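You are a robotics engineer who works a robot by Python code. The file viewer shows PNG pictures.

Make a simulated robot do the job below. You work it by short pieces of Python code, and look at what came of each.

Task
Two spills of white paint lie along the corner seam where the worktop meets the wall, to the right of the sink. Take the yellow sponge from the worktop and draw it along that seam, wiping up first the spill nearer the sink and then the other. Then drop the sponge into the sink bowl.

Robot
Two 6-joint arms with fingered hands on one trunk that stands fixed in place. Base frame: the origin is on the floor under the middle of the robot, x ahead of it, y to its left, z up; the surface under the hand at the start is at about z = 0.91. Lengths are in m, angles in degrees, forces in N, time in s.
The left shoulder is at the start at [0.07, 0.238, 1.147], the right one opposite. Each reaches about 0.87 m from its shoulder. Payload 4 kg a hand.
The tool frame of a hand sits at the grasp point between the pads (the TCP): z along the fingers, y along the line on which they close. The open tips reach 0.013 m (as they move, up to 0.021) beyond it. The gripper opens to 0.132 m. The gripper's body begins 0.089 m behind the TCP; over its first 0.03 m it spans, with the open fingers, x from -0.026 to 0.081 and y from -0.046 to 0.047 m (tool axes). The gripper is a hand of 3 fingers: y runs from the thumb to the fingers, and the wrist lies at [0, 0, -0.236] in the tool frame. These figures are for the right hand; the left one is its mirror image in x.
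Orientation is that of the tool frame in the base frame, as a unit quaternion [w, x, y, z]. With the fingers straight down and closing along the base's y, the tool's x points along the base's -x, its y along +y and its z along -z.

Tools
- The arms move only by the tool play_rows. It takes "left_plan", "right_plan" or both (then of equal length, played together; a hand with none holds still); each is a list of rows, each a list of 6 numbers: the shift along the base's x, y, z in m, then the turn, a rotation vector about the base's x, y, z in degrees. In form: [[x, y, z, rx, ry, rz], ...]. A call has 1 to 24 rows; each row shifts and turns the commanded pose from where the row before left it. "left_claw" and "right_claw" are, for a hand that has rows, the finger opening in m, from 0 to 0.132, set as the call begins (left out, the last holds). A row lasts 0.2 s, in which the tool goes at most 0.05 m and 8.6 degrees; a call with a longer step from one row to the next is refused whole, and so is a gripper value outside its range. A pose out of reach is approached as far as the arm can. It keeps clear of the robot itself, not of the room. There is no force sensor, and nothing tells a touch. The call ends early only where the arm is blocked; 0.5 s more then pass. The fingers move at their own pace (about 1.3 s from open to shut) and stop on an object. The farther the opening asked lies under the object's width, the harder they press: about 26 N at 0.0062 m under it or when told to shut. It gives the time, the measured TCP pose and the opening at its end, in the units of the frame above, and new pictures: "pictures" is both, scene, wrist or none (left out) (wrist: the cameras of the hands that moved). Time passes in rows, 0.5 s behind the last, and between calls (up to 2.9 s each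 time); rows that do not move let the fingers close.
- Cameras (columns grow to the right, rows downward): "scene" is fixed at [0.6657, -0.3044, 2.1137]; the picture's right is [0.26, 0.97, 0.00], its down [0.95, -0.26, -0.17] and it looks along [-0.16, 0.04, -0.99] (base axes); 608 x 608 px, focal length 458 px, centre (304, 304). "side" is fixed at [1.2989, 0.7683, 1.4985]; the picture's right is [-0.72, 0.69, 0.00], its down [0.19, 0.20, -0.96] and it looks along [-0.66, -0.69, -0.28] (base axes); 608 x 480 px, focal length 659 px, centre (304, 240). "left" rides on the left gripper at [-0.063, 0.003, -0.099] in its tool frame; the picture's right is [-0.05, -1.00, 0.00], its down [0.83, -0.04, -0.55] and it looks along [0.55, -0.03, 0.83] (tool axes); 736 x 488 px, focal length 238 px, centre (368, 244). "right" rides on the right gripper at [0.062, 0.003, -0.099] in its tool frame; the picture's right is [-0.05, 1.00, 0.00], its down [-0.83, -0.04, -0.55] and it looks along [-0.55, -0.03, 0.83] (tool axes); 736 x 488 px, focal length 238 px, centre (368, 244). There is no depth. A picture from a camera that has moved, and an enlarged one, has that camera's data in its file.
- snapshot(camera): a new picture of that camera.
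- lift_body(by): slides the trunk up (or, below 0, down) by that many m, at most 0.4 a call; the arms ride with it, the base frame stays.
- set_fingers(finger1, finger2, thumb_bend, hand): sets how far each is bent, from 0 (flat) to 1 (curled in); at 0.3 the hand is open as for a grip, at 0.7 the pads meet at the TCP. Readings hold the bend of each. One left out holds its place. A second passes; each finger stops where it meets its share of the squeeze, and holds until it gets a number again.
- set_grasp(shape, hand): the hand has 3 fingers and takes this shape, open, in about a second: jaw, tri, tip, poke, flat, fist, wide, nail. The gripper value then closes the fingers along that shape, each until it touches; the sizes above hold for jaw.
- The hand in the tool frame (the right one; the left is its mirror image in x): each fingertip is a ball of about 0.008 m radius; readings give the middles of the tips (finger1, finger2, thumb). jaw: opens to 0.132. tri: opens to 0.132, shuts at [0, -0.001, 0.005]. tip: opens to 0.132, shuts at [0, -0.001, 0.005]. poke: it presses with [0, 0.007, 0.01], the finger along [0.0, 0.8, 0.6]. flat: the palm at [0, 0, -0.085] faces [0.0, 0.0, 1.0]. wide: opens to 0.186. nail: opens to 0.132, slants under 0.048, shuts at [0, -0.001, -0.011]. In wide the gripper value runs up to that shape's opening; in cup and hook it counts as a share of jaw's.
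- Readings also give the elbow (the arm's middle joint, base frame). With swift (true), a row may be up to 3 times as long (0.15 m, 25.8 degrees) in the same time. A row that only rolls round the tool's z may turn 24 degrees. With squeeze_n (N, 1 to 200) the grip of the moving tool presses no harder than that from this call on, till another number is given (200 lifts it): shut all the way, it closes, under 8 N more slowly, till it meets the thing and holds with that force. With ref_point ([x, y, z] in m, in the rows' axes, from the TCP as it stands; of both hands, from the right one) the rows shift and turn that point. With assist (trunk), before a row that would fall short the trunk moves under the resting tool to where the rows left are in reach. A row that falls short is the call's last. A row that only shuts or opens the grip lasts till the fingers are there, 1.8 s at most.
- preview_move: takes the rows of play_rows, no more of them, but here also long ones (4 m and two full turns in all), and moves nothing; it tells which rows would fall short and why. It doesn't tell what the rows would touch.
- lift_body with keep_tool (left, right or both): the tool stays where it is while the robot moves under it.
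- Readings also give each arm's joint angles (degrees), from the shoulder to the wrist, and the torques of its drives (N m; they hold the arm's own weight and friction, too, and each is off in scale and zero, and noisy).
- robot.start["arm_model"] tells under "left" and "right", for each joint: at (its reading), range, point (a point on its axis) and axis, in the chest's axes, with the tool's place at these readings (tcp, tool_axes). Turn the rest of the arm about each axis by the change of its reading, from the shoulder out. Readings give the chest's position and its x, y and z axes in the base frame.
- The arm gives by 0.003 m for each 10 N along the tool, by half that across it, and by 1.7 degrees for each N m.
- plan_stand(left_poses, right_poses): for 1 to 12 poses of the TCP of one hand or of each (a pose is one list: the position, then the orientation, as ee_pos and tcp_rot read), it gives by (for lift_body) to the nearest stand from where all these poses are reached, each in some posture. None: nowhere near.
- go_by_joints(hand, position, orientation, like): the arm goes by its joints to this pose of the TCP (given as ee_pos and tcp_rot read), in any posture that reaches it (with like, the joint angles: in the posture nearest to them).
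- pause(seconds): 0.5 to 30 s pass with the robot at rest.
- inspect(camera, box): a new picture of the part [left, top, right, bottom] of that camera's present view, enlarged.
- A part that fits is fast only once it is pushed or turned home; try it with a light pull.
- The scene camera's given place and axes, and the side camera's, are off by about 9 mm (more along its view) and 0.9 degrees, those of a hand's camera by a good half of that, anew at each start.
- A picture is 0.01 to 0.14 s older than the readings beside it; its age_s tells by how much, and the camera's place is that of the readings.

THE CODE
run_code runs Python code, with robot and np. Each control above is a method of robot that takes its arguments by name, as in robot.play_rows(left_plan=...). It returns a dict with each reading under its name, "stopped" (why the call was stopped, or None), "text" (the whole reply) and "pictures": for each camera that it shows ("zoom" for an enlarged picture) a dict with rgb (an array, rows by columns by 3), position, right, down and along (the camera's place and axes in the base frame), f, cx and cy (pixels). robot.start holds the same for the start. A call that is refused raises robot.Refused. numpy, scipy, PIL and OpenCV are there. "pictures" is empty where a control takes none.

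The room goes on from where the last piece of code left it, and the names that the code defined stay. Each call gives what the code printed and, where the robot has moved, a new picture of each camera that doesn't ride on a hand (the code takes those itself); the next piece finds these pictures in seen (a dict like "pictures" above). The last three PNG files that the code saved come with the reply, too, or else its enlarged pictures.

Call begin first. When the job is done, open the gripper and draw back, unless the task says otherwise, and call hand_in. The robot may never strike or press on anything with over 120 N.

Request:
begin()

```text
The code runs in /workdir/runs/start0.
clock: 0.0
left_ee_pos: [0.4095, 0.362, 1.081]
left_tcp_rot: [0.001, 0.0, 1.0, 0.0]
left_finger_gap: 0.1317
left_shape: jaw
left_bend: [0.3, 0.3, 0.3]
left_fingertips: [[-0.0125, 0.0744, 0.0045], [0.0113, 0.0742, 0.0052], [0.0, -0.0749, 0.0046]]
left_joint angles: [-2.4, 146.1, 0.0, 113.5, -36.8, 68.3, -76.2]
left_joint torques: [7.77, 7.01, -0.12, -4.74, 0.11, -0.01, -0.09]
left_elbow: [0.1097, 0.417, 1.4113]
right_ee_pos: [0.3901, -0.4923, 1.2169]
right_tcp_rot: [0.0, 0.0, 1.0, 0.0]
right_finger_gap: 0.1319
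right_shape: jaw
right_bend: [0.3, 0.3, 0.3]
right_fingertips: [[0.0114, 0.0739, 0.0048], [-0.0118, 0.0742, 0.0049], [-0.0008, -0.0747, 0.0037]]
right_joint angles: [4.8, 137.6, 0.0, 85.0, -42.8, 98.5, 86.5]
right_joint torques: [6.16, 10.96, -0.11, -4.14, -0.12, -0.1, -0.03]
right_elbow: [0.0777, -0.4542, 1.3839]
trunk travel left (down, up): [-0.593, 0.347]
chest position: [0.002, -0.0003, 1.1467]
chest axes: [[1.0, 0.0004, -0.0016], [-0.0004, 1.0, 0.0003], [0.0016, -0.0003, 1.0]]
at 0 s; pictures: scene, side
```

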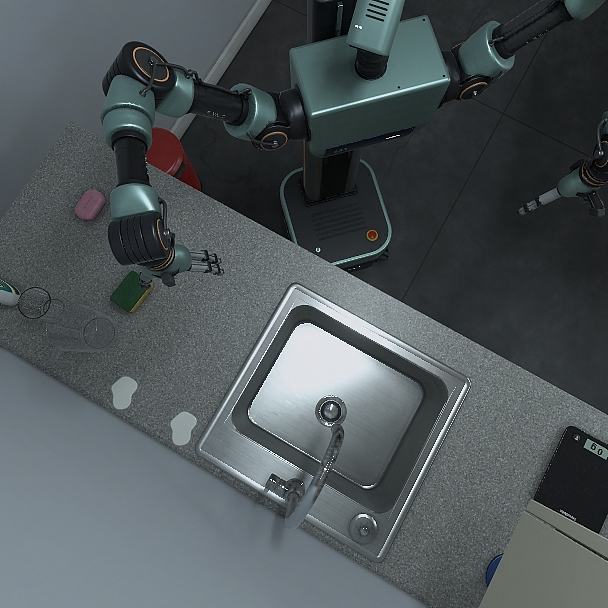

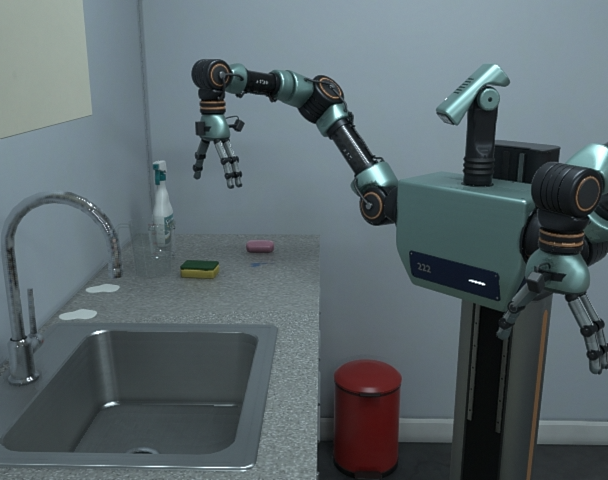

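```python
import numpy as np, json
from PIL import Image
print(robot.start.keys())
print(robot.start['text'])
print(json.dumps(robot.start['arm_model'],default=str))
for k,v in robot.start['pictures'].items():
    print(k,{a:b for a,b in v.items() if a!='rgb'})
r=robot.inspect(camera='scene',box=[0,180,260,480]); Image.fromarray(r['pictures']['zoom']['rgb']).save('a.png'); z1=r['pictures']['zoom']
print({a:b for a,b in z1.items() if a!='rgb'}, z1['rgb'].shape)
r=robot.inspect(camera='side',box=[30,150,330,350]); Image.fromarray(r['pictures']['zoom']['rgb']).save('b.png'); z2=r['pictures']['zoom']
print({a:b for a,b in z2.items() if a!='rgb'}, z2['rgb'].shape)
r=robot.snapshot(camera='right'); Image.fromarray(r['pictures']['right']['rgb']).save('c.png'); w0=r['pictures']['right']
print({a:b for a,b in w0.items() if a!='rgb'})
```

```text
dict_keys(['stopped', 'text', 'clock', 'left_ee_pos', 'left_tcp_rot', 'left_finger_gap', 'left_shape', 'left_bend', 'left_fingertips', 'left_joint angles', 'left_joint torques', 'left_elbow', 'right_ee_pos', 'right_tcp_rot', 'right_finger_gap', 'right_shape', 'right_bend', 'right_fingertips', 'right_joint angles', 'right_joint torques', 'right_elbow', 'trunk travel left (down, up)', 'chest position', 'chest axes', 'pictures', 'arm_model'])
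clock: 0.0
left_ee_pos: [0.4095, 0.362, 1.081]
left_tcp_rot: [0.001, 0.0, 1.0, 0.0]
left_finger_gap: 0.1317
left_shape: jaw
left_bend: [0.3, 0.3, 0.3]
left_fingertips: [[-0.0125, 0.0744, 0.0045], [0.0113, 0.0742, 0.0052], [0.0, -0.0749, 0.0046]]
left_joint angles: [-2.4, 146.1, 0.0, 113.5, -36.8, 68.3, -76.2]
left_joint torques: [7.77, 7.01, -0.12, -4.74, 0.11, -0.01, -0.09]
left_elbow: [0.1097, 0.417, 1.4113]
right_ee_pos: [0.3901, -0.4923, 1.2169]
right_tcp_rot: [0.0, 0.0, 1.0, 0.0]
right_finger_gap: 0.1319
right_shape: jaw
right_bend: [0.3, 0.3, 0.3]
right_fingertips: [[0.0114, 0.0739, 0.0048], [-0.0118, 0.0742, 0.0049], [-0.0008, -0.0747, 0.0037]]
right_joint angles: [4.8, 137.6, 0.0, 85.0, -42.8, 98.5, 86.5]
right_joint torques: [6.16, 10.96, -0.11, -4.14, -0.12, -0.1, -0.03]
right_elbow: [0.0777, -0.4542, 1.3839]
trunk travel left (down, up): [-0.593, 0.347]
chest position: [0.002, -0.0003, 1.1467]
chest axes: [[1.0, 0.0004, -0.0016], [-0.0004, 1.0, 0.0003], [0.0016, -0.0003, 1.0]]
{"left": {"at": [-2.44, 146.12, 0.0, 113.47, -36.82, 68.3, -76.18], "range": [[-66.0, 170.0], [-23.0, 147.0], [0.0, 0.0], [2.0, 144.0], [-164.0, 164.0], [-115.0, 115.0], [-172.0, 172.0]], "point": [[0.0681, 0.1682, 0.0005], [0.0681, 0.238, 0.0005], [0.0714, 0.2916, 0.0802], [0.1089, 0.4168, 0.2651], [0.2129, 0.4097, 0.2502], [0.4066, 0.362, 0.1714], [0.4067, 0.362, 0.1164]], "axis": [[0.0, -1.0, 0.0003], [0.9992, 0.0, -0.0408], [0.0, 0.0, 0.0], [-0.0228, 0.83, -0.5573], [-0.903, 0.2221, 0.3677], [0.2388, 0.9711, 0.0], [-0.0021, 0.0005, 1.0]], "slides": [false, false, false, false, false, false, false], "tcp": [0.4071, 0.3619, -0.065], "tool_axes": [[-1.0, 0.0, -0.0021], [0.0, 1.0, -0.0005], [0.0021, -0.0005, -1.0]]}, "right": {"at": [4.8, 137.58, 0.0, 84.96, -42.82, 98.46, 86.54], "range":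 [[-66.0, 170.0], [-23.0, 147.0], [0.0, 0.0], [2.0, 144.0], [-164.0, 164.0], [-115.0, 115.0], [-172.0, 172.0]], "point": [[0.0681, -0.1675, 0.0006], [0.0681, -0.2373, 0.0006], [0.0621, -0.3022, 0.0714], [0.0777, -0.4535, 0.239], [0.1729, -0.4796, 0.2758], [0.3846, -0.4923, 0.3079], [0.3847, -0.4923, 0.2529]], "axis": [[0.0, -1.0, 0.0003], [-0.9964, 0.0, -0.0852], [0.0, 0.0, 0.0], [-0.0575, 0.7384, 0.6719], [0.987, -0.0593, 0.1496], [0.06, 0.9982, -0.0003], [0.0024, -0.0004, -1.0]], "slides": [false, false, false, false, false, false, false], "tcp": [0.3852, -0.4924, 0.0716], "tool_axes": [[-1.0, -0.0004, -0.0024], [-0.0004, 1.0, -0.0004], [0.0024, -0.0004, -1.0]]}}
scene {'position': array([ 0.6657, -0.3044,  2.1137]), 'right': array([0.2592, 0.9658, 0.    ]), 'down': array([ 0.952 , -0.2555, -0.1686]), 'along': array([-0.1629,  0.0437, -0.9857]), 'f': 458.3, 'cx': 304.0, 'cy': 304.0, 'age_s': 0.026}
right {'position': array([ 0.3253, -0.4908,  1.3143]), 'right': array([0.0511, 0.9987, 0.    ]), 'down': array([ 0.8305, -0.0425,  0.5554]), 'along': array([ 0.5546, -0.0283, -0.8316]), 'f': 238.1, 'cx': 368.0, 'cy': 244.0, 'age_s': 0.037}
left {'position': array([0.4742, 0.3641, 1.1809]), 'right': array([ 0.0528, -0.9986, -0.001 ]), 'down': array([-0.8295, -0.0445,  0.5568]), 'along': array([-0.5561, -0.0286, -0.8306]), 'f': 238.1, 'cx': 368.0, 'cy': 244.0, 'age_s': 0.049}
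side {'position': array([1.2989, 0.7683, 1.4985]), 'right': array([-0.7222,  0.6917,  0.    ]), 'down': array([ 0.1939,  0.2025, -0.9599]), 'along': array([-0.6639, -0.6933, -0.2803]), 'f': 659.4, 'cx': 304.0, 'cy': 240.0, 'age_s': 0.043}
{'position': array([ 0.6657, -0.3044,  2.1137]), 'right': array([0.2592, 0.9658, 0.    ]), 'down': array([ 0.952 , -0.2555, -0.1686]), 'along': array([-0.1629,  0.0437, -0.9857]), 'f': 928.9, 'cx': 616.1, 'cy': 251.3, 'age_s': 0.026} (608, 608, 3)
{'position': array([1.2989, 0.7683, 1.4985]), 'right': array([-0.7222,  0.6917,  0.    ]), 'down': array([ 0.1939,  0.2025, -0.9599]), 'along': array([-0.6639, -0.6933, -0.2803]), 'f': 1336.4, 'cx': 555.3, 'cy': 219.7, 'age_s': 0.043} (480, 608, 3)
{'position': array([ 0.3253, -0.4908,  1.3143]), 'right': array([0.0511, 0.9987, 0.    ]), 'down': array([ 0.8305, -0.0425,  0.5554]), 'along': array([ 0.5546, -0.0283, -0.8316]), 'f': 238.1, 'cx': 368.0, 'cy': 244.0, 'age_s': 0.037}
at 0 s; pictures: a.png, b.png, c.png
```

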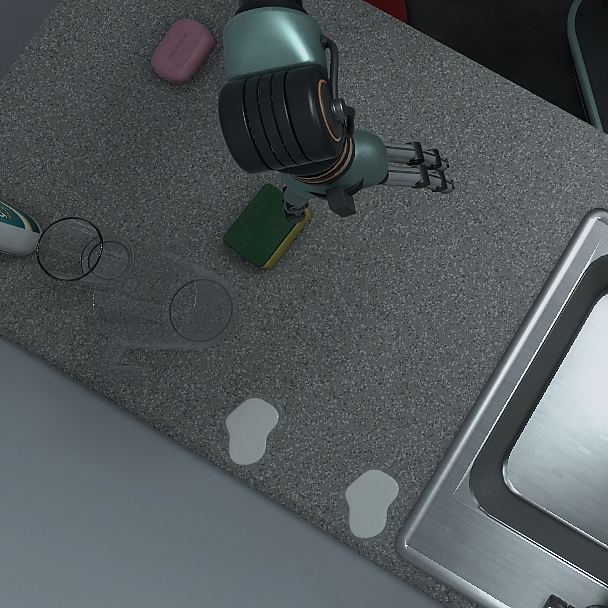

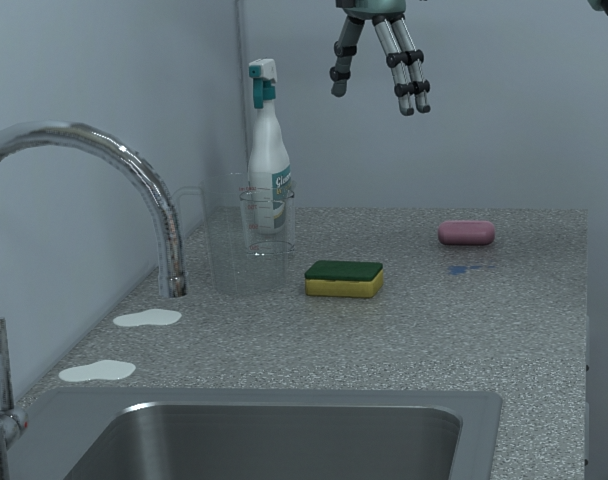

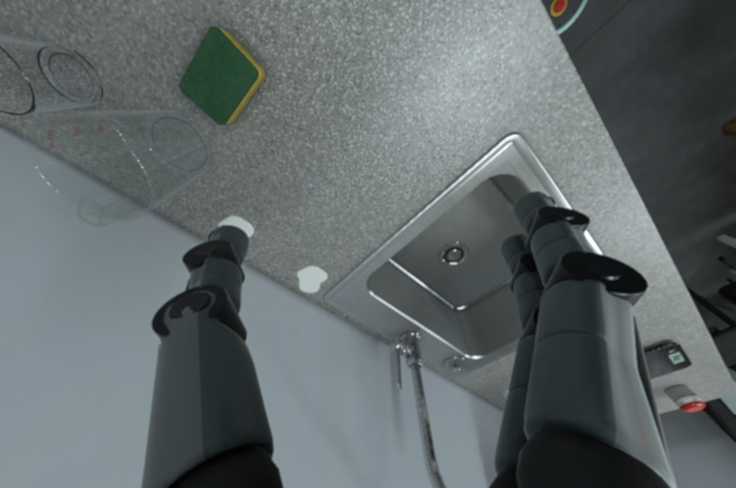

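```python
from scipy.spatial.transform import Rotation as Rot
np.set_printoptions(precision=4,suppress=True)
def ray(c,u,v):
    d=np.array(c['along'])+np.array(c['right'])*(u-c['cx'])/c['f']+np.array(c['down'])*(v-c['cy'])/c['f']
    return np.array(c['position']),d/np.linalg.norm(d)
def bp(c,u,v,z=0.91):
    p,d=ray(c,u,v); return p+d*(z-p[2])/d[2]
def proj(c,P):
    d=np.array(P)-c['position']; a=d@c['along']
    return np.array([c['cx']+c['f']*(d@c['right'])/a, c['cy']+c['f']*(d@c['down'])/a])
def tri(obs):
    A=np.zeros((3,3));b=np.zeros(3)
    for c,u,v in obs:
        p,d=ray(c,u,v);M=np.eye(3)-np.outer(d,d);A+=M;b+=M@p
    X=np.linalg.solve(A,b)
    return X,[proj(c,X)-[u,v] for c,u,v in obs]
S=robot.start['pictures']['scene'];D=robot.start['pictures']['side']
print('spill1',bp(z1,371,503),bp(z2,98,371),bp(w0,312,279),tri([(z1,371,503),(z2,98,371),(w0,312,279)]))
print('spill2',bp(z1,251,430),bp(z2,148,317),tri([(z1,251,430),(z2,148,317)]))
print('seam',bp(z1,0,338),bp(z1,200,454),bp(z1,440,598), bp(w0,0,125),bp(w0,250,265),bp(w0,400,347),bp(z2,20,398),bp(z2,158,265))
print('front edge',bp(S,71,122),bp(S,300,249),bp(S,607,415))
print('sponge',[bp(z1,*p,0.94) for p in [(268,183),(223,238),(263,268)]],[bp(w0,*p,0.94) for p in [(214,26),(179,87),(223,124),(260,72)]])
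print('jug',bp(z1,201,310),bp(w0,180,143),'glass',bp(z1,108,267),bp(w0,72,77))
print('sink',[bp(S,*p) for p in [(295,281),(196,451),(380,562),(472,380)]], bp(S,331,410,0.76))
Image.fromarray(w0['rgb']).resize((1472,976),Image.LANCZOS).save('a.png')
r=robot.inspect(camera='scene',box=[0,250,150,400]); Image.fromarray(r['pictures']['zoom']['rgb']).save('b.png'); z3=r['pictures']['zoom']
r=robot.inspect(camera='side',box=[110,200,250,300]); Image.fromarray(r['pictures']['zoom']['rgb']).save('c.png'); z4=r['pictures']['zoom']
```

```text
spill1 [ 0.6968 -0.6316  0.91  ] [ 0.7016 -0.604   0.91  ] [ 0.6836 -0.6361  0.91  ] (array([ 0.6929, -0.6362,  0.8983]), [array([-1.7836, -3.1198]), array([-4.6234, -0.5182]), array([ 1.6672, -0.453 ])])
spill2 [ 0.5692 -0.7596  0.91  ] [ 0.5768 -0.7263  0.91  ] (array([ 0.5643, -0.7623,  0.8971]), [array([ 1.1399, -3.4499]), array([-3.7043, -0.1153])])
seam [ 0.3701 -1.0505  0.91  ] [ 0.5818 -0.8279  0.91  ] [ 0.8302 -0.5739  0.91  ] [ 0.3474 -1.056   0.91  ] [ 0.6366 -0.763   0.91  ] [ 0.9548 -0.431   0.91  ] [ 0.7963 -0.5912  0.91  ] [ 0.4663 -0.9098  0.91  ]
front edge [-0.2157 -0.7575  0.91  ] [ 0.3173 -0.2222  0.91  ] [0.946 0.423 0.91 ]
sponge [array([ 0.2677, -0.6655,  0.94  ]), array([ 0.3241, -0.7357,  0.94  ]), array([ 0.3757, -0.6938,  0.94  ])] [array([ 0.2586, -0.6683,  0.94  ]), array([ 0.3148, -0.7386,  0.94  ]), array([ 0.3606, -0.6979,  0.94  ]), array([ 0.3045, -0.6276,  0.94  ])]
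jug [ 0.4016 -0.7925  0.91  ] [ 0.3867 -0.7934  0.91  ] glass [ 0.3143 -0.8997  0.91  ] [ 0.295  -0.9014  0.91  ]
sink [array([ 0.3999, -0.2581,  0.91  ]), array([ 0.7599, -0.6122,  0.91  ]), array([ 1.1291, -0.2375,  0.91  ]), array([0.7726, 0.1176, 0.91  ])] [ 0.7616 -0.2496  0.76  ]
at 0 s; pictures: a.png, b.png, c.png
```

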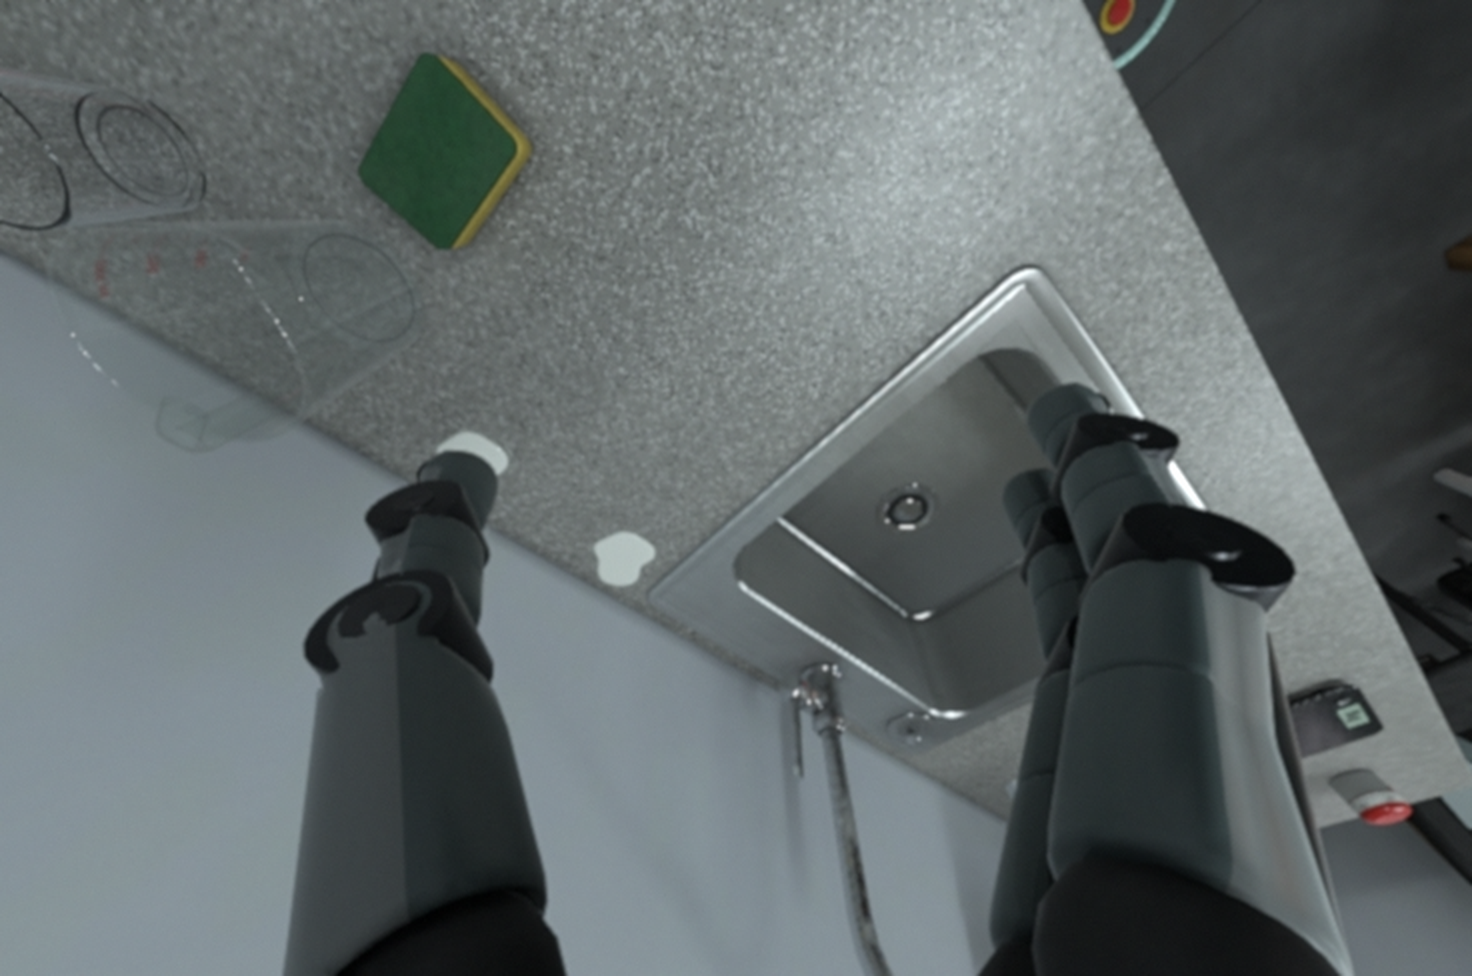

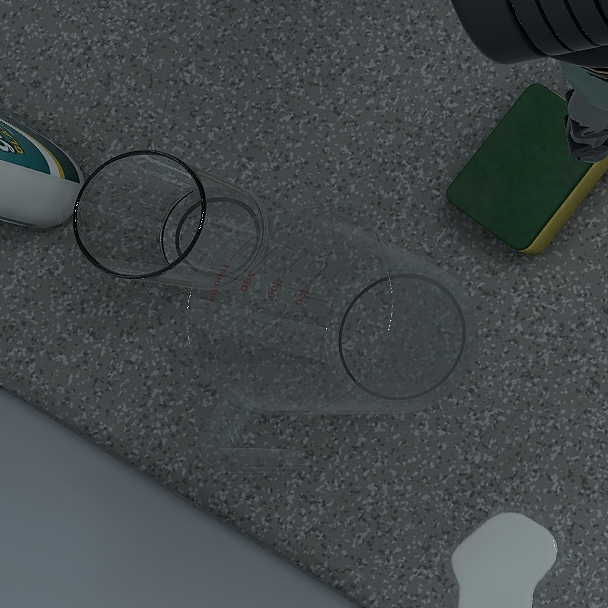

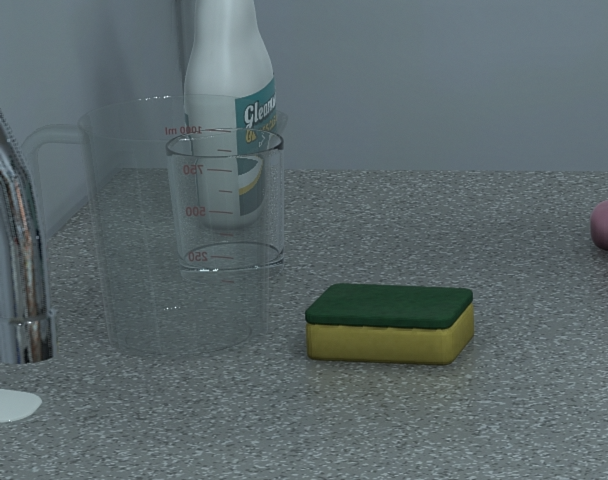

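```python
r=robot.inspect(camera='side',box=[150,50,290,200]); Image.fromarray(r['pictures']['zoom']['rgb']).save('a.png')
r=robot.inspect(camera='scene',box=[90,180,240,330]); Image.fromarray(r['pictures']['zoom']['rgb']).save('b.png')
r=robot.inspect(camera='side',box=[470,150,608,390]); Image.fromarray(r['pictures']['zoom']['rgb']).save('c.png')
AM=robot.start['arm_model']['right']
idx=[0,1,3,4,5,6]
def fk(q,chest=np.array([0.002,-0.0003,1.1467]),full=False):
    R=np.eye(3);t=np.zeros(3);pts=[]
    for i in range(7):
        p=np.array(AM['point'][i]);a=np.array(AM['axis'][i])
        pts.append(R@p+t+chest)
        if i==2: continue
        Ri=Rot.from_rotvec(a/np.linalg.norm(a)*np.radians(q[i]-AM['at'][i])).as_matrix()
        t=t+R@(p-Ri@p);R=R@Ri
    P=R@np.array(AM['tcp'])+t+chest
    Rt=R@np.array(AM['tool_axes']).T
    return (P,Rt,pts) if full else (P,Rt)
from scipy.optimize import least_squares
lo=np.array([r_[0] for r_ in AM['range']])[idx];hi=np.array([r_[1] for r_ in AM['range']])[idx]
def ik(P,R,dz=0,n=30,seed=0):
    rng=np.random.default_rng(seed);sols=[]
    ch=np.array([0.002,-0.0003,1.1467+dz])
    def f(x):
        q=np.zeros(7);q[idx]=x;p,r=fk(q,ch)
        return np.r_[(p-P),0.2*Rot.from_matrix(r@R.T).as_rotvec()]
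    for k in range(n):
        x0=np.array(AM['at'])[idx] if k==0 else rng.uniform(lo,hi)
        s=least_squares(f,x0,bounds=(lo,hi),x_scale=50,max_nfev=60)
        if s.cost<1e-7 and not any(np.abs(s.x-o).max()<3 for o in sols): sols.append(s.x)
    return sols
ang=np.radians(45.7)
U=np.array([np.cos(ang),np.sin(ang),0]);W=np.array([np.sin(ang),-np.cos(ang),0]);Z=np.array([0,0,1.])
def uw(P): return np.array([P@U,P@W,P[2]])
def xyz(u,w,z): return u*U+w*W+z*Z
def ori(tilt,camtop,yaw=0):
    t=np.radians(tilt); z=W*np.sin(t)-Z*np.cos(t); x=(W*np.cos(t)+Z*np.sin(t))*(1 if camtop else -1)
    R=np.c_[x,np.cross(z,x),z]
    return Rot.from_rotvec([0,0,np.radians(yaw)]).as_matrix()@R
def quat(R):
    q=Rot.from_matrix(R).as_quat(); return [float(q[3]),float(q[0]),float(q[1]),float(q[2])]
def mat(q): return Rot.from_quat([q[1],q[2],q[3],q[0]]).as_matrix()
for camtop in (0,1):
  for tilt in (35,42):
    for name,P,yaw in [('sponge',np.array([0.313,-0.682,0.925]),-7),('s1',xyz(0.06,0.945,0.925),0),('s2',xyz(-0.19,0.945,0.925),0)]:
        print(camtop,tilt,name,[s.round(0).tolist() for s in ik(P,ori(tilt,camtop,yaw),n=12)])
```

```text
0 35 sponge []
0 35 s1 [[66.0, 29.0, 38.0, -0.0, -73.0, -69.0]]
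0 35 s2 [[-51.0, 121.0, 52.0, -46.0, 31.0, 105.0], [42.0, 59.0, 52.0, -144.0, 73.0, 101.0], [-51.0, 121.0, 52.0, 134.0, -31.0, -75.0], [42.0, 59.0, 52.0, 36.0, -73.0, -79.0]]
0 42 sponge []
0 42 s1 [[57.0, 30.0, 51.0, -0.0, -72.0, -65.0]]
0 42 s2 [[-44.0, 116.0, 62.0, -73.0, 24.0, 126.0], [29.0, 64.0, 62.0, -139.0, 64.0, 110.0], [-44.0, 116.0, 62.0, 107.0, -24.0, -54.0], [29.0, 64.0, 62.0, 41.0, -64.0, -70.0]]
1 35 sponge []
1 35 s1 [[66.0, 29.0, 38.0, -0.0, -73.0, 111.0]]
1 35 s2 [[-51.0, 121.0, 52.0, -46.0, 31.0, -75.0], [42.0, 59.0, 52.0, -144.0, 73.0, -79.0], [42.0, 59.0, 52.0, 36.0, -73.0, 101.0]]
1 42 sponge []
1 42 s1 [[57.0, 30.0, 51.0, -0.0, -72.0, 115.0]]
1 42 s2 [[-44.0, 116.0, 62.0, -73.0, 24.0, -54.0], [29.0, 64.0, 62.0, -139.0, 64.0, -70.0], [29.0, 64.0, 62.0, 41.0, -64.0, 110.0]]
at 0 s; pictures: a.png, b.png, c.png
```

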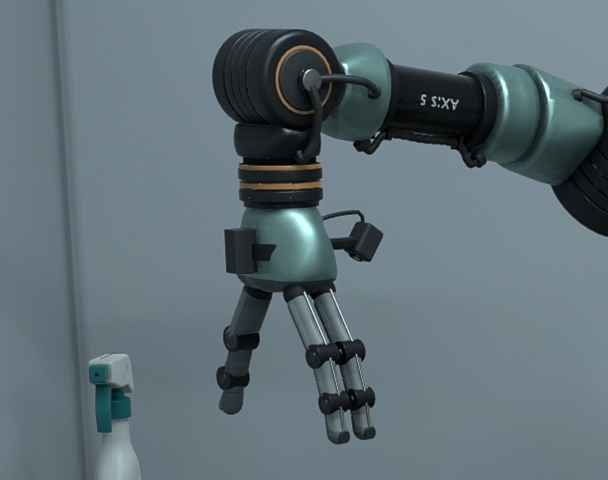

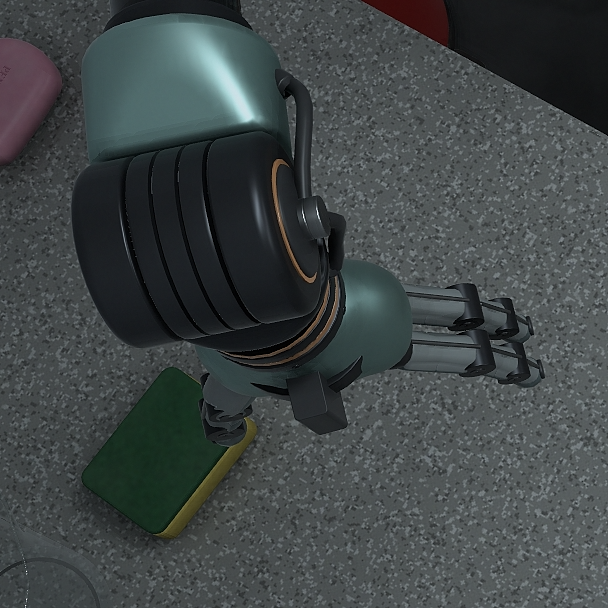

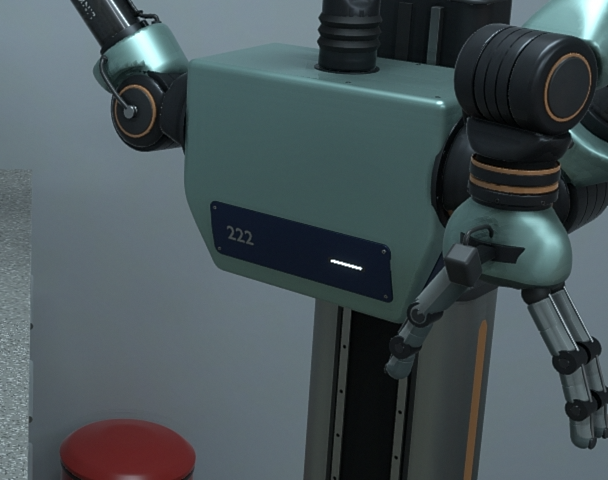

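```python
import time
t0=time.time()
L1=np.linalg.norm(np.array(AM['point'][3])-AM['point'][1]);print(L1)
for tilt in (32,38):
  for name,P,yaw,dzs in [('sponge',np.array([0.313,-0.682,0.925]),-7,(0.15,0.22,0.28,0.34)),('s1',xyz(0.06,0.94,0.925),0,(-0.06,0,0.06,0.12)),('s2',xyz(-0.19,0.94,0.925),0,(0,0.06,0.12))]:
    for dz in dzs:
        out=[]
        for s in ik(P,ori(tilt,1,yaw),dz=dz,n=10):
            q=np.zeros(7);q[idx]=s
            out.append((s.round(0).tolist(),round(fk(q,np.array([0,0,1.1467+dz]),True)[2][3][2],2)))
        print(tilt,name,dz,out)
print(time.time()-t0)
print(robot.plan_stand(right_poses=[[0.313,-0.682,0.925]+quat(ori(35,1,-7))])['text'])
print(robot.plan_stand(right_poses=[xyz(0.06,0.94,0.925).tolist()+quat(ori(35,1,0)),xyz(-0.19,0.94,0.925).tolist()+quat(ori(35,1,0))])['text'])
```

```text
0.321976955697143
32 sponge 0.15 []
32 sponge 0.22 []
32 sponge 0.28 []
32 sponge 0.34 [([-33.0, 58.0, 79.0, -154.0, 33.0, -20.0], np.float64(1.33)), ([-33.0, 58.0, 79.0, 26.0, -33.0, 160.0], np.float64(1.33))]
32 s1 -0.06 [([75.0, 29.0, 33.0, -3.0, -80.0, 108.0], np.float64(1.04))]
32 s1 0 [([69.0, 29.0, 34.0, -0.0, -75.0, 110.0], np.float64(1.07))]
32 s1 0.06 [([65.0, 28.0, 29.0, 0.0, -67.0, 111.0], np.float64(1.12))]
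32 s1 0.12 []
32 s2 0 [([-53.0, 122.0, 49.0, -41.0, 35.0, -79.0], np.float64(1.23)), ([46.0, 58.0, 49.0, -146.0, 76.0, -82.0], np.float64(1.05)), ([46.0, 58.0, 49.0, 34.0, -76.0, 98.0], np.float64(1.05))]
32 s2 0.06 [([-65.0, 123.0, 46.0, -28.0, 29.0, -85.0], np.float64(1.26)), ([40.0, 57.0, 46.0, -144.0, 69.0, -81.0], np.float64(1.09)), ([40.0, 57.0, 46.0, 36.0, -69.0, 99.0], np.float64(1.09))]
32 s2 0.12 [([39.0, 53.0, 39.0, -145.0, 60.0, -83.0], np.float64(1.14)), ([39.0, 53.0, 39.0, 35.0, -60.0, 97.0], np.float64(1.14))]
38 sponge 0.15 []
38 sponge 0.22 []
38 sponge 0.28 []
38 sponge 0.34 [([-34.0, 56.0, 81.0, 10.0, -31.0, 172.0], np.float64(1.32))]
38 s1 -0.06 [([66.0, 30.0, 47.0, -1.0, -80.0, 111.0], np.float64(1.0))]
38 s1 0 [([60.0, 29.0, 47.0, 0.0, -74.0, 113.0], np.float64(1.03))]
38 s1 0.06 [([56.0, 29.0, 43.0, 1.0, -67.0, 115.0], np.float64(1.07))]
38 s1 0.12 [([55.0, 27.0, 34.0, -1.0, -57.0, 116.0], np.float64(1.13))]
38 s2 0 [([-45.0, 117.0, 59.0, -62.0, 28.0, -64.0], np.float64(1.23)), ([34.0, 63.0, 59.0, -140.0, 69.0, -74.0], np.float64(1.04)), ([34.0, 63.0, 59.0, 40.0, -69.0, 106.0], np.float64(1.04))]
38 s2 0.06 [([-59.0, 120.0, 56.0, -49.0, 19.0, -69.0], np.float64(1.27)), ([29.0, 60.0, 56.0, -140.0, 62.0, -74.0], np.float64(1.08)), ([29.0, 60.0, 56.0, 40.0, -62.0, 106.0], np.float64(1.08))]
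38 s2 0.12 [([28.0, 56.0, 49.0, -142.0, 55.0, -76.0], np.float64(1.12)), ([28.0, 56.0, 49.0, 38.0, -55.0, 104.0], np.float64(1.12))]
16.67330050468445
by: 0.3
by: None
at 0 s; pictures: scene, side
```

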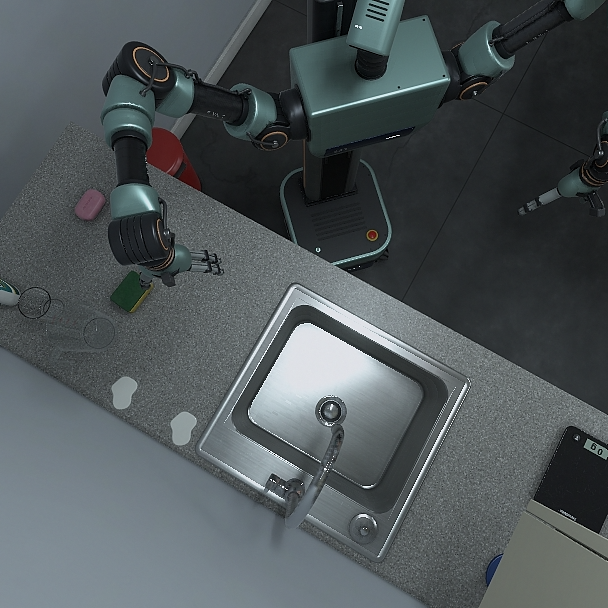

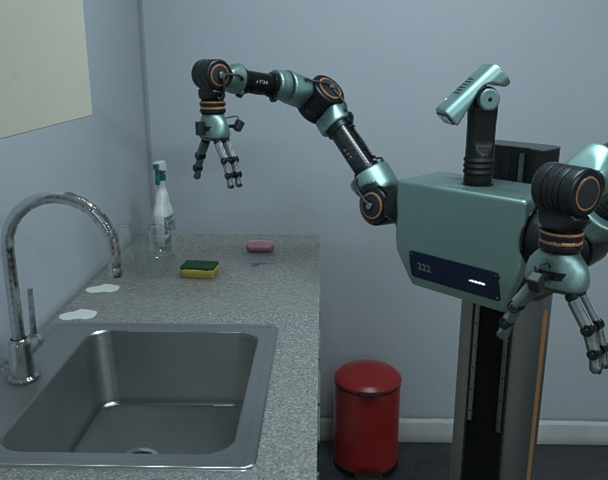

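```python
for camtop in (1,0):
  for tilt in (30,35,40,45,50):
    o=[]
    for P,yaw in [(np.array([0.313,-0.682,0.925]),-7),(xyz(0.06,0.94,0.925),0),(xyz(0.03,0.94,0.925),0),(xyz(-0.19,0.94,0.925),0)]:
        o.append(robot.plan_stand(right_poses=[P.tolist()+quat(ori(tilt,camtop,yaw))])['text'])
    print(camtop,tilt,o)
P0=np.array(robot.start['right_ee_pos']);R0=mat(robot.start['right_tcp_rot'])
for camtop in (1,0):
    R1=ori(38,camtop);P1=xyz(0.06,0.94,0.925)
    print(robot.preview_move(right_plan=[(P1-P0).tolist()+np.degrees(Rot.from_matrix(R1@R0.T).as_rotvec()).tolist()])['text'])
```

```text
1 30 ['by: 0.3', 'by: None', 'by: None', 'by: None']
1 35 ['by: 0.3', 'by: None', 'by: None', 'by: 0.0']
1 40 ['by: 0.3', 'by: 0.0', 'by: 0.0', 'by: 0.0']
1 45 ['by: 0.3', 'by: 0.0', 'by: 0.0', 'by: 0.0']
1 50 ['by: 0.3', 'by: 0.0', 'by: 0.0', 'by: 0.0']
0 30 ['by: 0.3', 'by: None', 'by: None', 'by: None']
0 35 ['by: 0.3', 'by: None', 'by: None', 'by: 0.0']
0 40 ['by: 0.3', 'by: 0.0', 'by: 0.0', 'by: 0.0']
0 45 ['by: 0.3', 'by: 0.0', 'by: 0.0', 'by: 0.0']
0 50 ['by: 0.3', 'by: 0.0', 'by: 0.0', 'by: 0.0']
right hand would fall short: row 1 (row 1: joint 2 at its end (1 is at the shoulder); short by 0.241 m and 73.0 degrees; another posture of the arm reaches the last pose; with assist the robot looks for a place from which the rows are in reach)
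right fingertips at the last pose, as now bent (base frame): [[0.67, -0.676, 0.929], [0.656, -0.663, 0.914], [0.767, -0.562, 0.922]]
right hand would fall short: row 1 (row 1: joint 2 at its end (1 is at the shoulder); short by 0.043 m and 6.0 degrees; another posture of the arm reaches the last pose; with assist the robot looks for a place from which the rows are in reach)
right fingertips at the last pose, as now bent (base frame): [[0.76, -0.557, 0.914], [0.773, -0.57, 0.929], [0.662, -0.669, 0.922]]
at 0 s; pictures: scene, side
```

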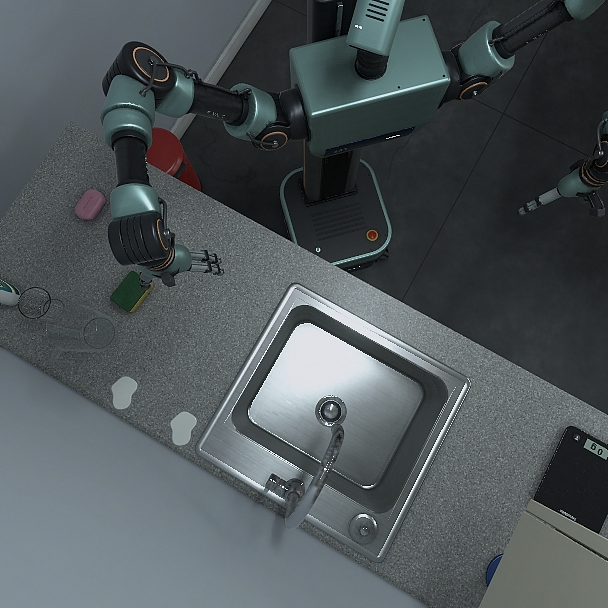

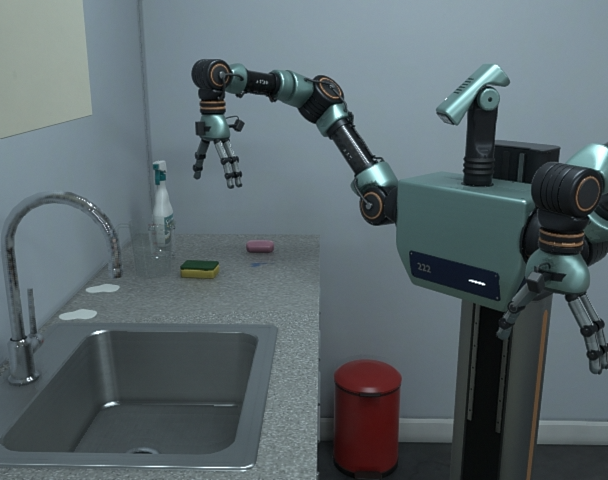

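```python
def ik1(P,R,dz,x0):
    ch=np.array([0.002,-0.0003,1.1467+dz])
    def f(x):
        q=np.zeros(7);q[idx]=x;p,r=fk(q,ch)
        return np.r_[(p-P),0.2*Rot.from_matrix(r@R.T).as_rotvec()]
    s=least_squares(f,np.array(x0,float),x_scale=50,max_nfev=80)
    return s.x,np.sqrt(2*s.cost)
for tilt in (38,41):
  for z in (0.935,1.0):
    for dz in (0.28,0.30,0.32,0.34):
        x,e=ik1(np.array([0.313,-0.682,z]),ori(tilt,1,-7),dz,[-33,58,79,26,-33,160]);print(tilt,z,dz,x.round(0),round(e,4))
print('further forward places')
for u,w in [(-0.1,0.70),(-0.05,0.75),(-0.05,0.8),(0,0.8)]:
    for dz in (0.05,0.12,0.2):
        x,e=ik1(xyz(u,w,0.935),ori(41,1,0),dz,[20,50,79,26,-60,120]);print(u,w,dz,x.round(0),round(e,4))
```

```text
38 0.935 0.28 [-64.  90.  94.   1. -33. 224.] 0.0043
38 0.935 0.3 [-49.  73.  91.   8. -33. 196.] 0.0
38 0.935 0.32 [-42.  64.  87.  10. -33. 183.] 0.0
38 0.935 0.34 [-36.  58.  83.  10. -32. 175.] 0.0
38 1.0 0.28 [-57.  90. 100.  11. -48. 213.] 0.0511
38 1.0 0.3 [-59.  90.  98.   7. -43. 217.] 0.0377
38 1.0 0.32 [-62.  90.  96.   4. -38. 220.] 0.0233
38 1.0 0.34 [-63.  90.  94.   1. -34. 223.] 0.0082
41 0.935 0.28 [-65.  90.  95.  -5. -36. 229.] 0.0004
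41 0.935 0.3 [-48.  70.  91.   2. -35. 198.] 0.0
41 0.935 0.32 [-42.  62.  87.   3. -34. 188.] 0.0
41 0.935 0.34 [-37.  56.  83.   2. -32. 180.] 0.0
41 1.0 0.28 [-59.  90. 101.   3. -50. 220.] 0.0473
41 1.0 0.3 [-62.  90.  99.  -0. -45. 223.] 0.0337
41 1.0 0.32 [-63.  90.  97.  -3. -41. 226.] 0.0194
41 1.0 0.34 [-65.  90.  95.  -5. -37. 229.] 0.0043
further forward places
-0.1 0.7 0.05 [-17.  90. 122.  39. -80. 180.] 0.0403
-0.1 0.7 0.12 [-31.  90. 119.  28. -67. 189.] 0.0229
-0.1 0.7 0.2 [-57. 110. 112.  14. -48. 224.] 0.0
-0.05 0.75 0.05 [ -8.  80. 114.  38. -74. 166.] 0.0
-0.05 0.75 0.12 [ -7.  62. 110.  24. -74. 156.] 0.0
-0.05 0.75 0.2 [ -7.  47. 101.  13. -67. 149.] 0.0
-0.05 0.8 0.05 [  7.  63. 103.  31. -79. 146.] 0.0
-0.05 0.8 0.12 [  3.  55.  98.  23. -73. 144.] 0.0
-0.05 0.8 0.2 [  3.  45.  90.  14. -64. 141.] 0.0
0 0.8 0.05 [ 18.  46. 100.  18. -88. 136.] 0.0
0 0.8 0.12 [ 13.  42.  96.  13. -79. 137.] 0.0
0 0.8 0.2 [ 10.  35.  87.   6. -68. 136.] 0.0
at 0 s; pictures: none, as the robot has not moved
```

```python
for tilt in (0,10,20):
  for z in (0.93,1.0,1.06):
    for dz in (0.28,0.33):
        x,e=ik1(np.array([0.313,-0.682,z]),ori(tilt,1,-7),dz,[-20,58,70,70,-40,120]);print(tilt,z,dz,x.round(0),round(e,4))
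for P,tilt in [(xyz(-0.10,0.72,1.2),10),(xyz(-0.08,0.76,1.25),15),(xyz(-0.1,0.76,1.12),15)]:
    x,e=ik1(P,ori(tilt,1,0),0.32,[0,58,70,60,-60,120]);print(P,tilt,x.round(0),e)
    x0=np.array(AM['at'])[idx]
    for a in np.linspace(0,1,7):
        q=np.zeros(7);q[idx]=x0+(x-x0)*a
        p,r_,pts=fk(q,np.array([0,0,1.1467+0.32]),True);print('   ',uw(p),uw(pts[3]),uw(pts[5]))
```

```text
0 0.93 0.28 [-15.  67.  65.  75. -67. 116.] 0.0
0 0.93 0.33 [ -5.  57.  54.  65. -67. 109.] 0.0
0 1.0 0.28 [-38.  90.  71. 104. -56. 118.] 0.0082
0 1.0 0.33 [-20.  72.  68.  81. -65. 118.] 0.0
0 1.06 0.28 [-27.  90.  68. 101. -71. 117.] 0.0278
0 1.06 0.33 [-36.  90.  71. 104. -59. 118.] 0.012
10 0.93 0.28 [-35.  78.  77.  79. -45. 130.] 0.0
10 0.93 0.33 [-20.  61.  67.  65. -53. 122.] 0.0
10 1.0 0.28 [-39.  90.  76.  95. -50. 127.] 0.03
10 1.0 0.33 [-48.  90.  78.  93. -36. 131.] 0.0047
10 1.06 0.28 [-27.  90.  73.  94. -67. 125.] 0.0514
10 1.06 0.33 [-37.  90.  75.  95. -53. 127.] 0.0342
20 0.93 0.28 [-55.  90.  84.  65. -25. 161.] 0.0045
20 0.93 0.33 [-30.  64.  76.  54. -40. 139.] 0.0
20 1.0 0.28 [-41.  90.  83.  76. -45. 147.] 0.0477
20 1.0 0.33 [-51.  90.  84.  69. -30. 156.] 0.0185
20 1.06 0.28 [-29.  90.  80.  80. -62. 139.] 0.0721
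20 1.06 0.33 [-39.  90.  82.  77. -48. 146.] 0.0526
[ 0.4455 -0.5744  1.2   ] 10 [-10.  95.  97.  86. -73. 144.] 4.1204607955698113e-07
    [-0.0834  0.6196  1.5383] [-0.2703  0.3723  1.7057] [-0.0837  0.6191  1.7746]
    [0.0529 0.6486 1.5306] [-0.2818  0.3999  1.6767] [-0.089   0.6478  1.7195]
    [0.1237 0.7082 1.5771] [-0.2924  0.423   1.644 ] [-0.0932  0.6688  1.6622]
    [0.1036 0.8068 1.5861] [-0.3022  0.4412  1.6082] [-0.0964  0.6821  1.6036]
    [0.0254 0.8823 1.4942] [-0.3112  0.454   1.5702] [-0.0988  0.6878  1.5451]
    [-0.0539  0.8572  1.3317] [-0.3194  0.461   1.5307] [-0.1004  0.6861  1.4878]
    [-0.1012  0.7184  1.2   ] [-0.3266  0.4622  1.4905] [-0.1012  0.6774  1.4327]
[ 0.4881 -0.5881  1.25  ] 15 [-21. 115.  92. 101. -59. 142.] 7.021333861572318e-09
    [-0.0834  0.6196  1.5383] [-0.2703  0.3723  1.7057] [-0.0837  0.6191  1.7746]
    [0.0561 0.6385 1.5331] [-0.2687  0.3957  1.6895] [-0.0769  0.645   1.7283]
    [0.1388 0.6908 1.5771] [-0.2681  0.4167  1.6711] [-0.0726  0.6659  1.6798]
    [0.1374 0.7872 1.5929] [-0.2686  0.4349  1.6508] [-0.0708  0.6816  1.6299]
    [0.0695 0.8726 1.5214] [-0.2703  0.4503  1.629 ] [-0.0716  0.6921  1.5792]
    [-0.0182  0.8713  1.3791] [-0.2734  0.4626  1.6062] [-0.0751  0.6973  1.5284]
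    [-0.0812  0.7584  1.25  ] [-0.2778  0.4717  1.5827] [-0.0812  0.6972  1.4783]
[ 0.4741 -0.6024  1.12  ] 15 [  6.  64.  88.  53. -85. 133.] 2.593782275395685e-07
    [-0.0834  0.6196  1.5383] [-0.2703  0.3723  1.7057] [-0.0837  0.6191  1.7746]
    [0.0361 0.677  1.5347] [-0.3004  0.4066  1.6544] [-0.117   0.6582  1.7138]
    [0.08   0.7583 1.5885] [-0.321   0.4334  1.5947] [-0.1386  0.6879  1.6442]
    [0.0266 0.8648 1.5924] [-0.3311  0.4516  1.5293] [-0.1478  0.7071  1.5692]
    [-0.0643  0.9368  1.4773] [-0.3302  0.4602  1.4612] [-0.1443  0.715   1.4925]
    [-0.1145  0.9046  1.282 ] [-0.3183  0.459   1.3937] [-0.1285  0.7116  1.4177]
    [-0.1012  0.7584  1.12  ] [-0.2961  0.448   1.3297] [-0.1012  0.6972  1.3483]
at 0 s; pictures: none, as the robot has not moved
```

```python
def show(r):
    print(r['stopped'],'t',r['clock'],'uwz',uw(np.array(r['right_ee_pos'])),'pos',r['right_ee_pos'],'gap',r['right_finger_gap'],'q',r['right_joint angles'],'tau',r['right_joint torques'],'elbow',uw(np.array(r['right_elbow'])),'chest',r.get('chest position'))
    global last; last=r
r=robot.lift_body(by=0.32);show(r)
r=robot.play_rows(right_plan=[[0]*6],right_claw=0.05,pictures='wrist');show(r)
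w1=r['pictures']['right'];Image.fromarray(w1['rgb']).resize((1472,976),Image.LANCZOS).save('a.png')
```

```text
None t 4.5 uwz [-0.0795  0.623   1.5352] pos [0.3903, -0.492, 1.5352] gap 0.1319 q [4.5, 138.0, 0.0, 84.4, -42.4, 98.7, 86.2] tau [6.66, 10.35, -0.14, -3.94, -0.17, -0.01, -0.02] elbow [-0.2669  0.3741  1.7027] chest [0.0012, -0.0003, 1.4632]
None t 7.3 uwz [-0.0831  0.6222  1.5386] pos [0.3873, -0.494, 1.5386] gap 0.0502 q [5.0, 137.9, 0.0, 84.6, -42.5, 99.0, 86.3] tau [5.78, 11.17, 0.05, -4.44, -0.07, -0.06, -0.11] elbow [-0.2693  0.3731  1.7037] chest [0.0009, -0.0005, 1.4633]
at 7 s; pictures: scene, side, a.png
```

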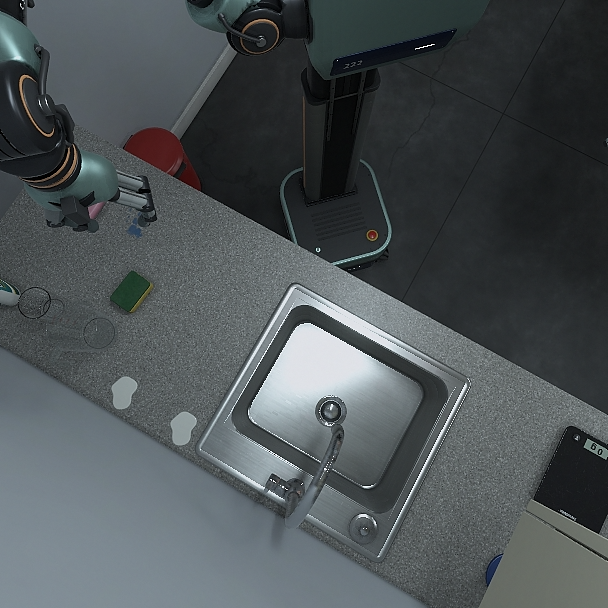

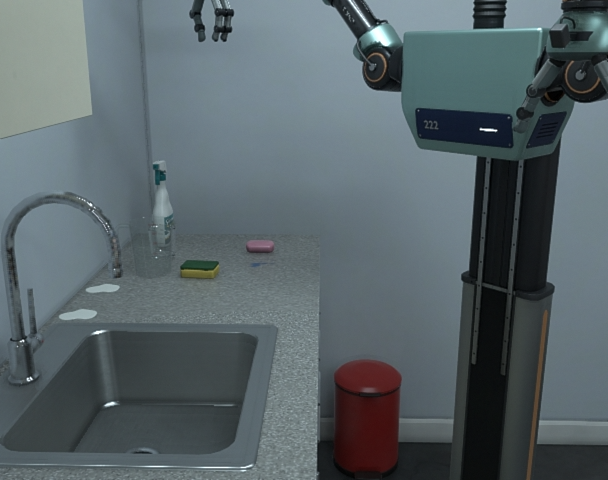

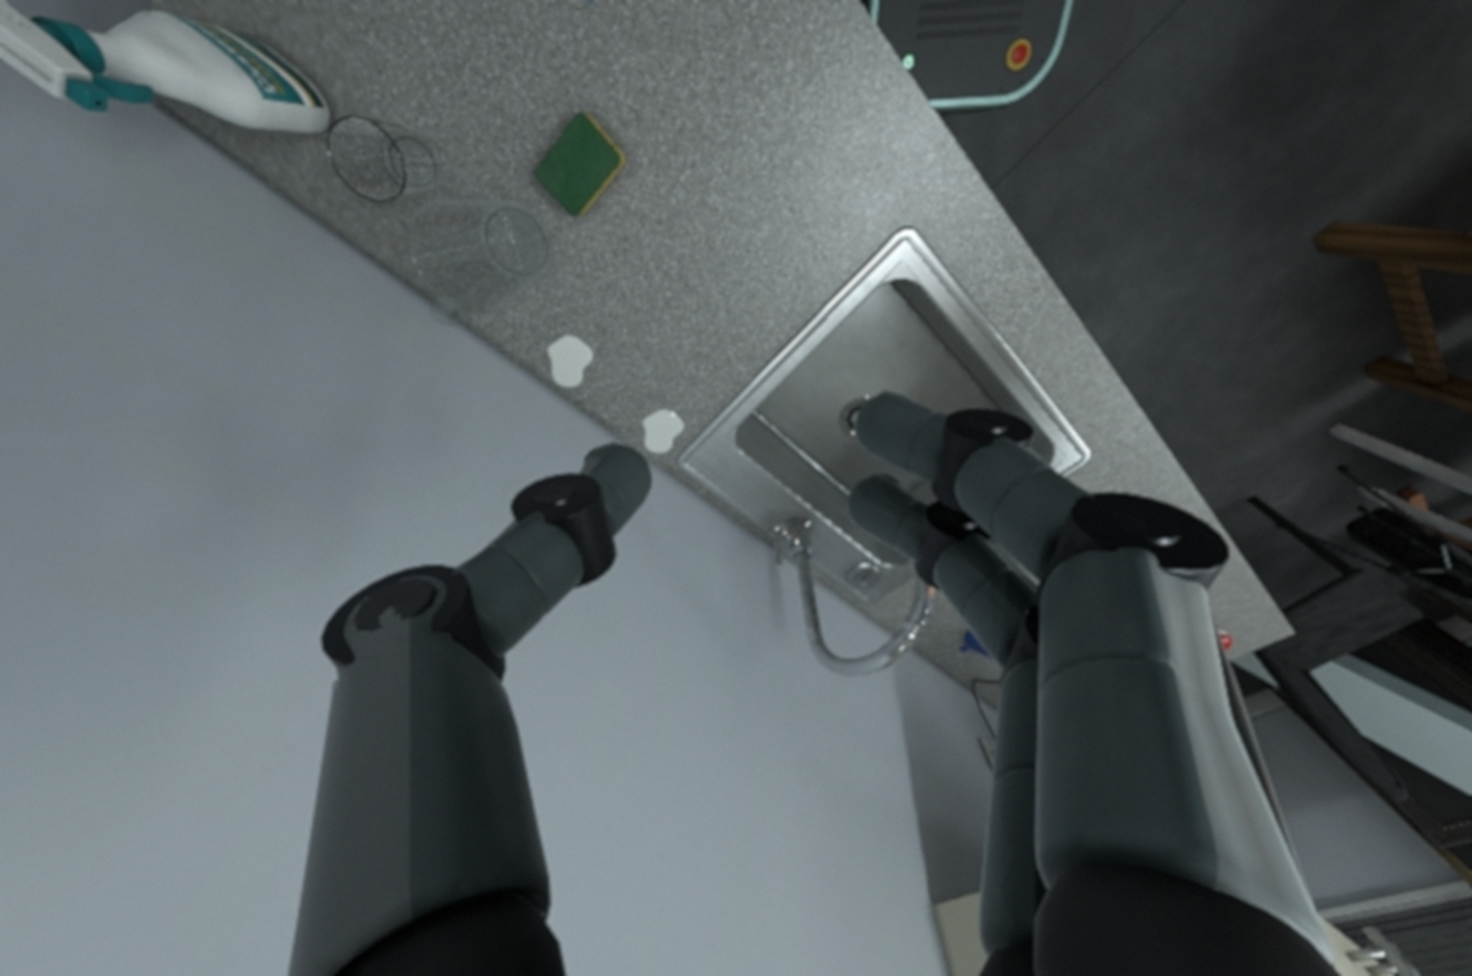

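```python
P=xyz(-0.09,0.71,1.17);R=ori(10,1,0)
x,e=ik1(P,R,0.3165,[0,58,70,60,-60,120]);print(x,e)
x0=np.array(last['right_joint angles'])[idx]
for a in np.linspace(0,1,7):
    q=np.zeros(7);q[idx]=x0+(x-x0)*a
    p,r_,pts=fk(q,np.array([0,0,1.4633]),True);print('   ',uw(p))
q=np.zeros(7);q[idx]=x
try:
    r=robot.go_by_joints(hand='right',position=P.tolist(),orientation=quat(R),like=q.tolist());show(r)
except robot.Refused as ex: print('refused',ex)
```

```text
[-19.8578 101.4293  99.1519  89.0112 -63.0455 147.6356] 6.05498931128869e-11
    [-0.0844  0.6179  1.5388]
    [0.0522 0.6401 1.5192]
    [0.1327 0.6913 1.5482]
    [0.1304 0.7838 1.5466]
    [0.0634 0.86   1.4561]
    [-0.0236  0.8416  1.3   ]
    [-0.0912  0.7084  1.1701]
None t 14.3 uwz [-0.0892  0.7114  1.169 ] pos [0.4468, -0.5607, 1.169] gap 0.0502 q [-18.5, 99.4, 0.0, 99.6, 87.2, -64.3, 147.9] tau [7.67, 14.03, -0.03, -1.15, -0.14, -0.1, -0.01] elbow [-0.3179  0.4681  1.5055] chest [0.0033, 0.0013, 1.4672]
at 14 s; pictures: scene, side
```

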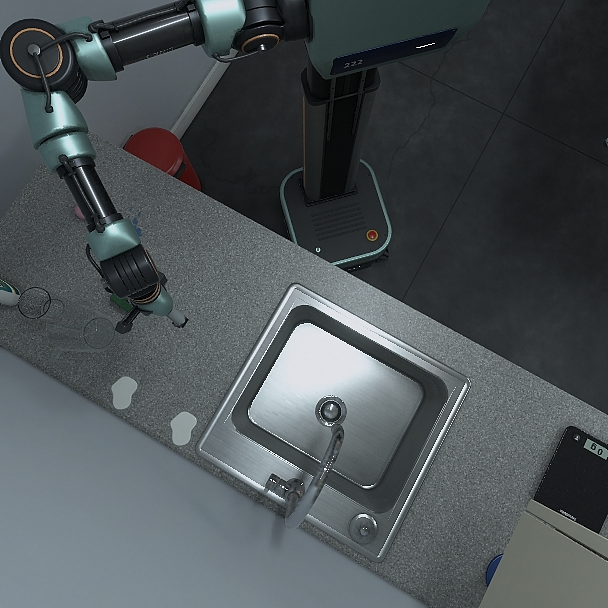

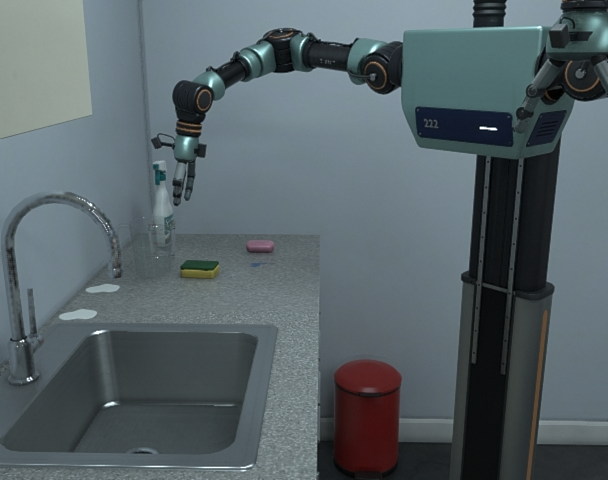

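```python
P=xyz(-0.06,0.79,1.12);R=ori(28,1,0)
x,e=ik1(P,R,0.3205,[0,50,70,30,-60,130]);print(x,e)
x0=np.array(last['right_joint angles'])[idx]
for a in np.linspace(0,1,7):
    q=np.zeros(7);q[idx]=x0+(x-x0)*a
    p,r_,pts=fk(q,np.array([0,0,1.467]),True);print('   ',uw(p))
q=np.zeros(7);q[idx]=x
if x[1]<75 and abs(x[5])<165:
  try:
    r=robot.go_by_joints(hand='right',position=P.tolist(),orientation=quat(R),like=q.tolist());show(r)
  except robot.Refused as ex: print('refused',ex)
  r=robot.play_rows(right_plan=[[0]*6],right_claw=0.132,pictures='wrist');show(r)
  r=robot.snapshot(camera='right')
  w2=r['pictures']['right'];Image.fromarray(w2['rgb']).resize((1472,976),Image.LANCZOS).save('a.png')
```

```text
[  9.3789  54.5849  91.3539  34.9753 -80.3781 135.3082] 1.685941752242173e-07
    [-0.0909  0.7071  1.1719]
    [-0.0992  0.7276  1.1661]
    [-0.1032  0.7454  1.1579]
    [-0.102   0.7604  1.1481]
    [-0.0948  0.7726  1.1378]
    [-0.0813  0.7819  1.1279]
    [-0.0612  0.7884  1.1198]
None t 16.6 uwz [-0.0597  0.7897  1.1215] pos [0.5235, -0.5943, 1.1215] gap 0.0502 q [8.8, 55.5, 0.0, 92.2, 35.7, -80.4, 136.0] tau [8.31, 12.96, -0.05, 3.6, -0.51, 0.18, -0.01] elbow [-0.2694  0.4401  1.289 ] chest [0.0021, -0.0003, 1.4668]
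None t 17.9 uwz [-0.0601  0.7896  1.1214] pos [0.5231, -0.5945, 1.1214] gap 0.1315 q [8.7, 55.5, 0.0, 92.2, 35.7, -80.3, 136.1] tau [8.53, 12.97, -0.02, 3.53, -0.42, 0.18, -0.05] elbow [-0.2694  0.4401  1.289 ] chest [0.0018, -0.0004, 1.4668]
at 18 s; pictures: scene, side, a.png
```

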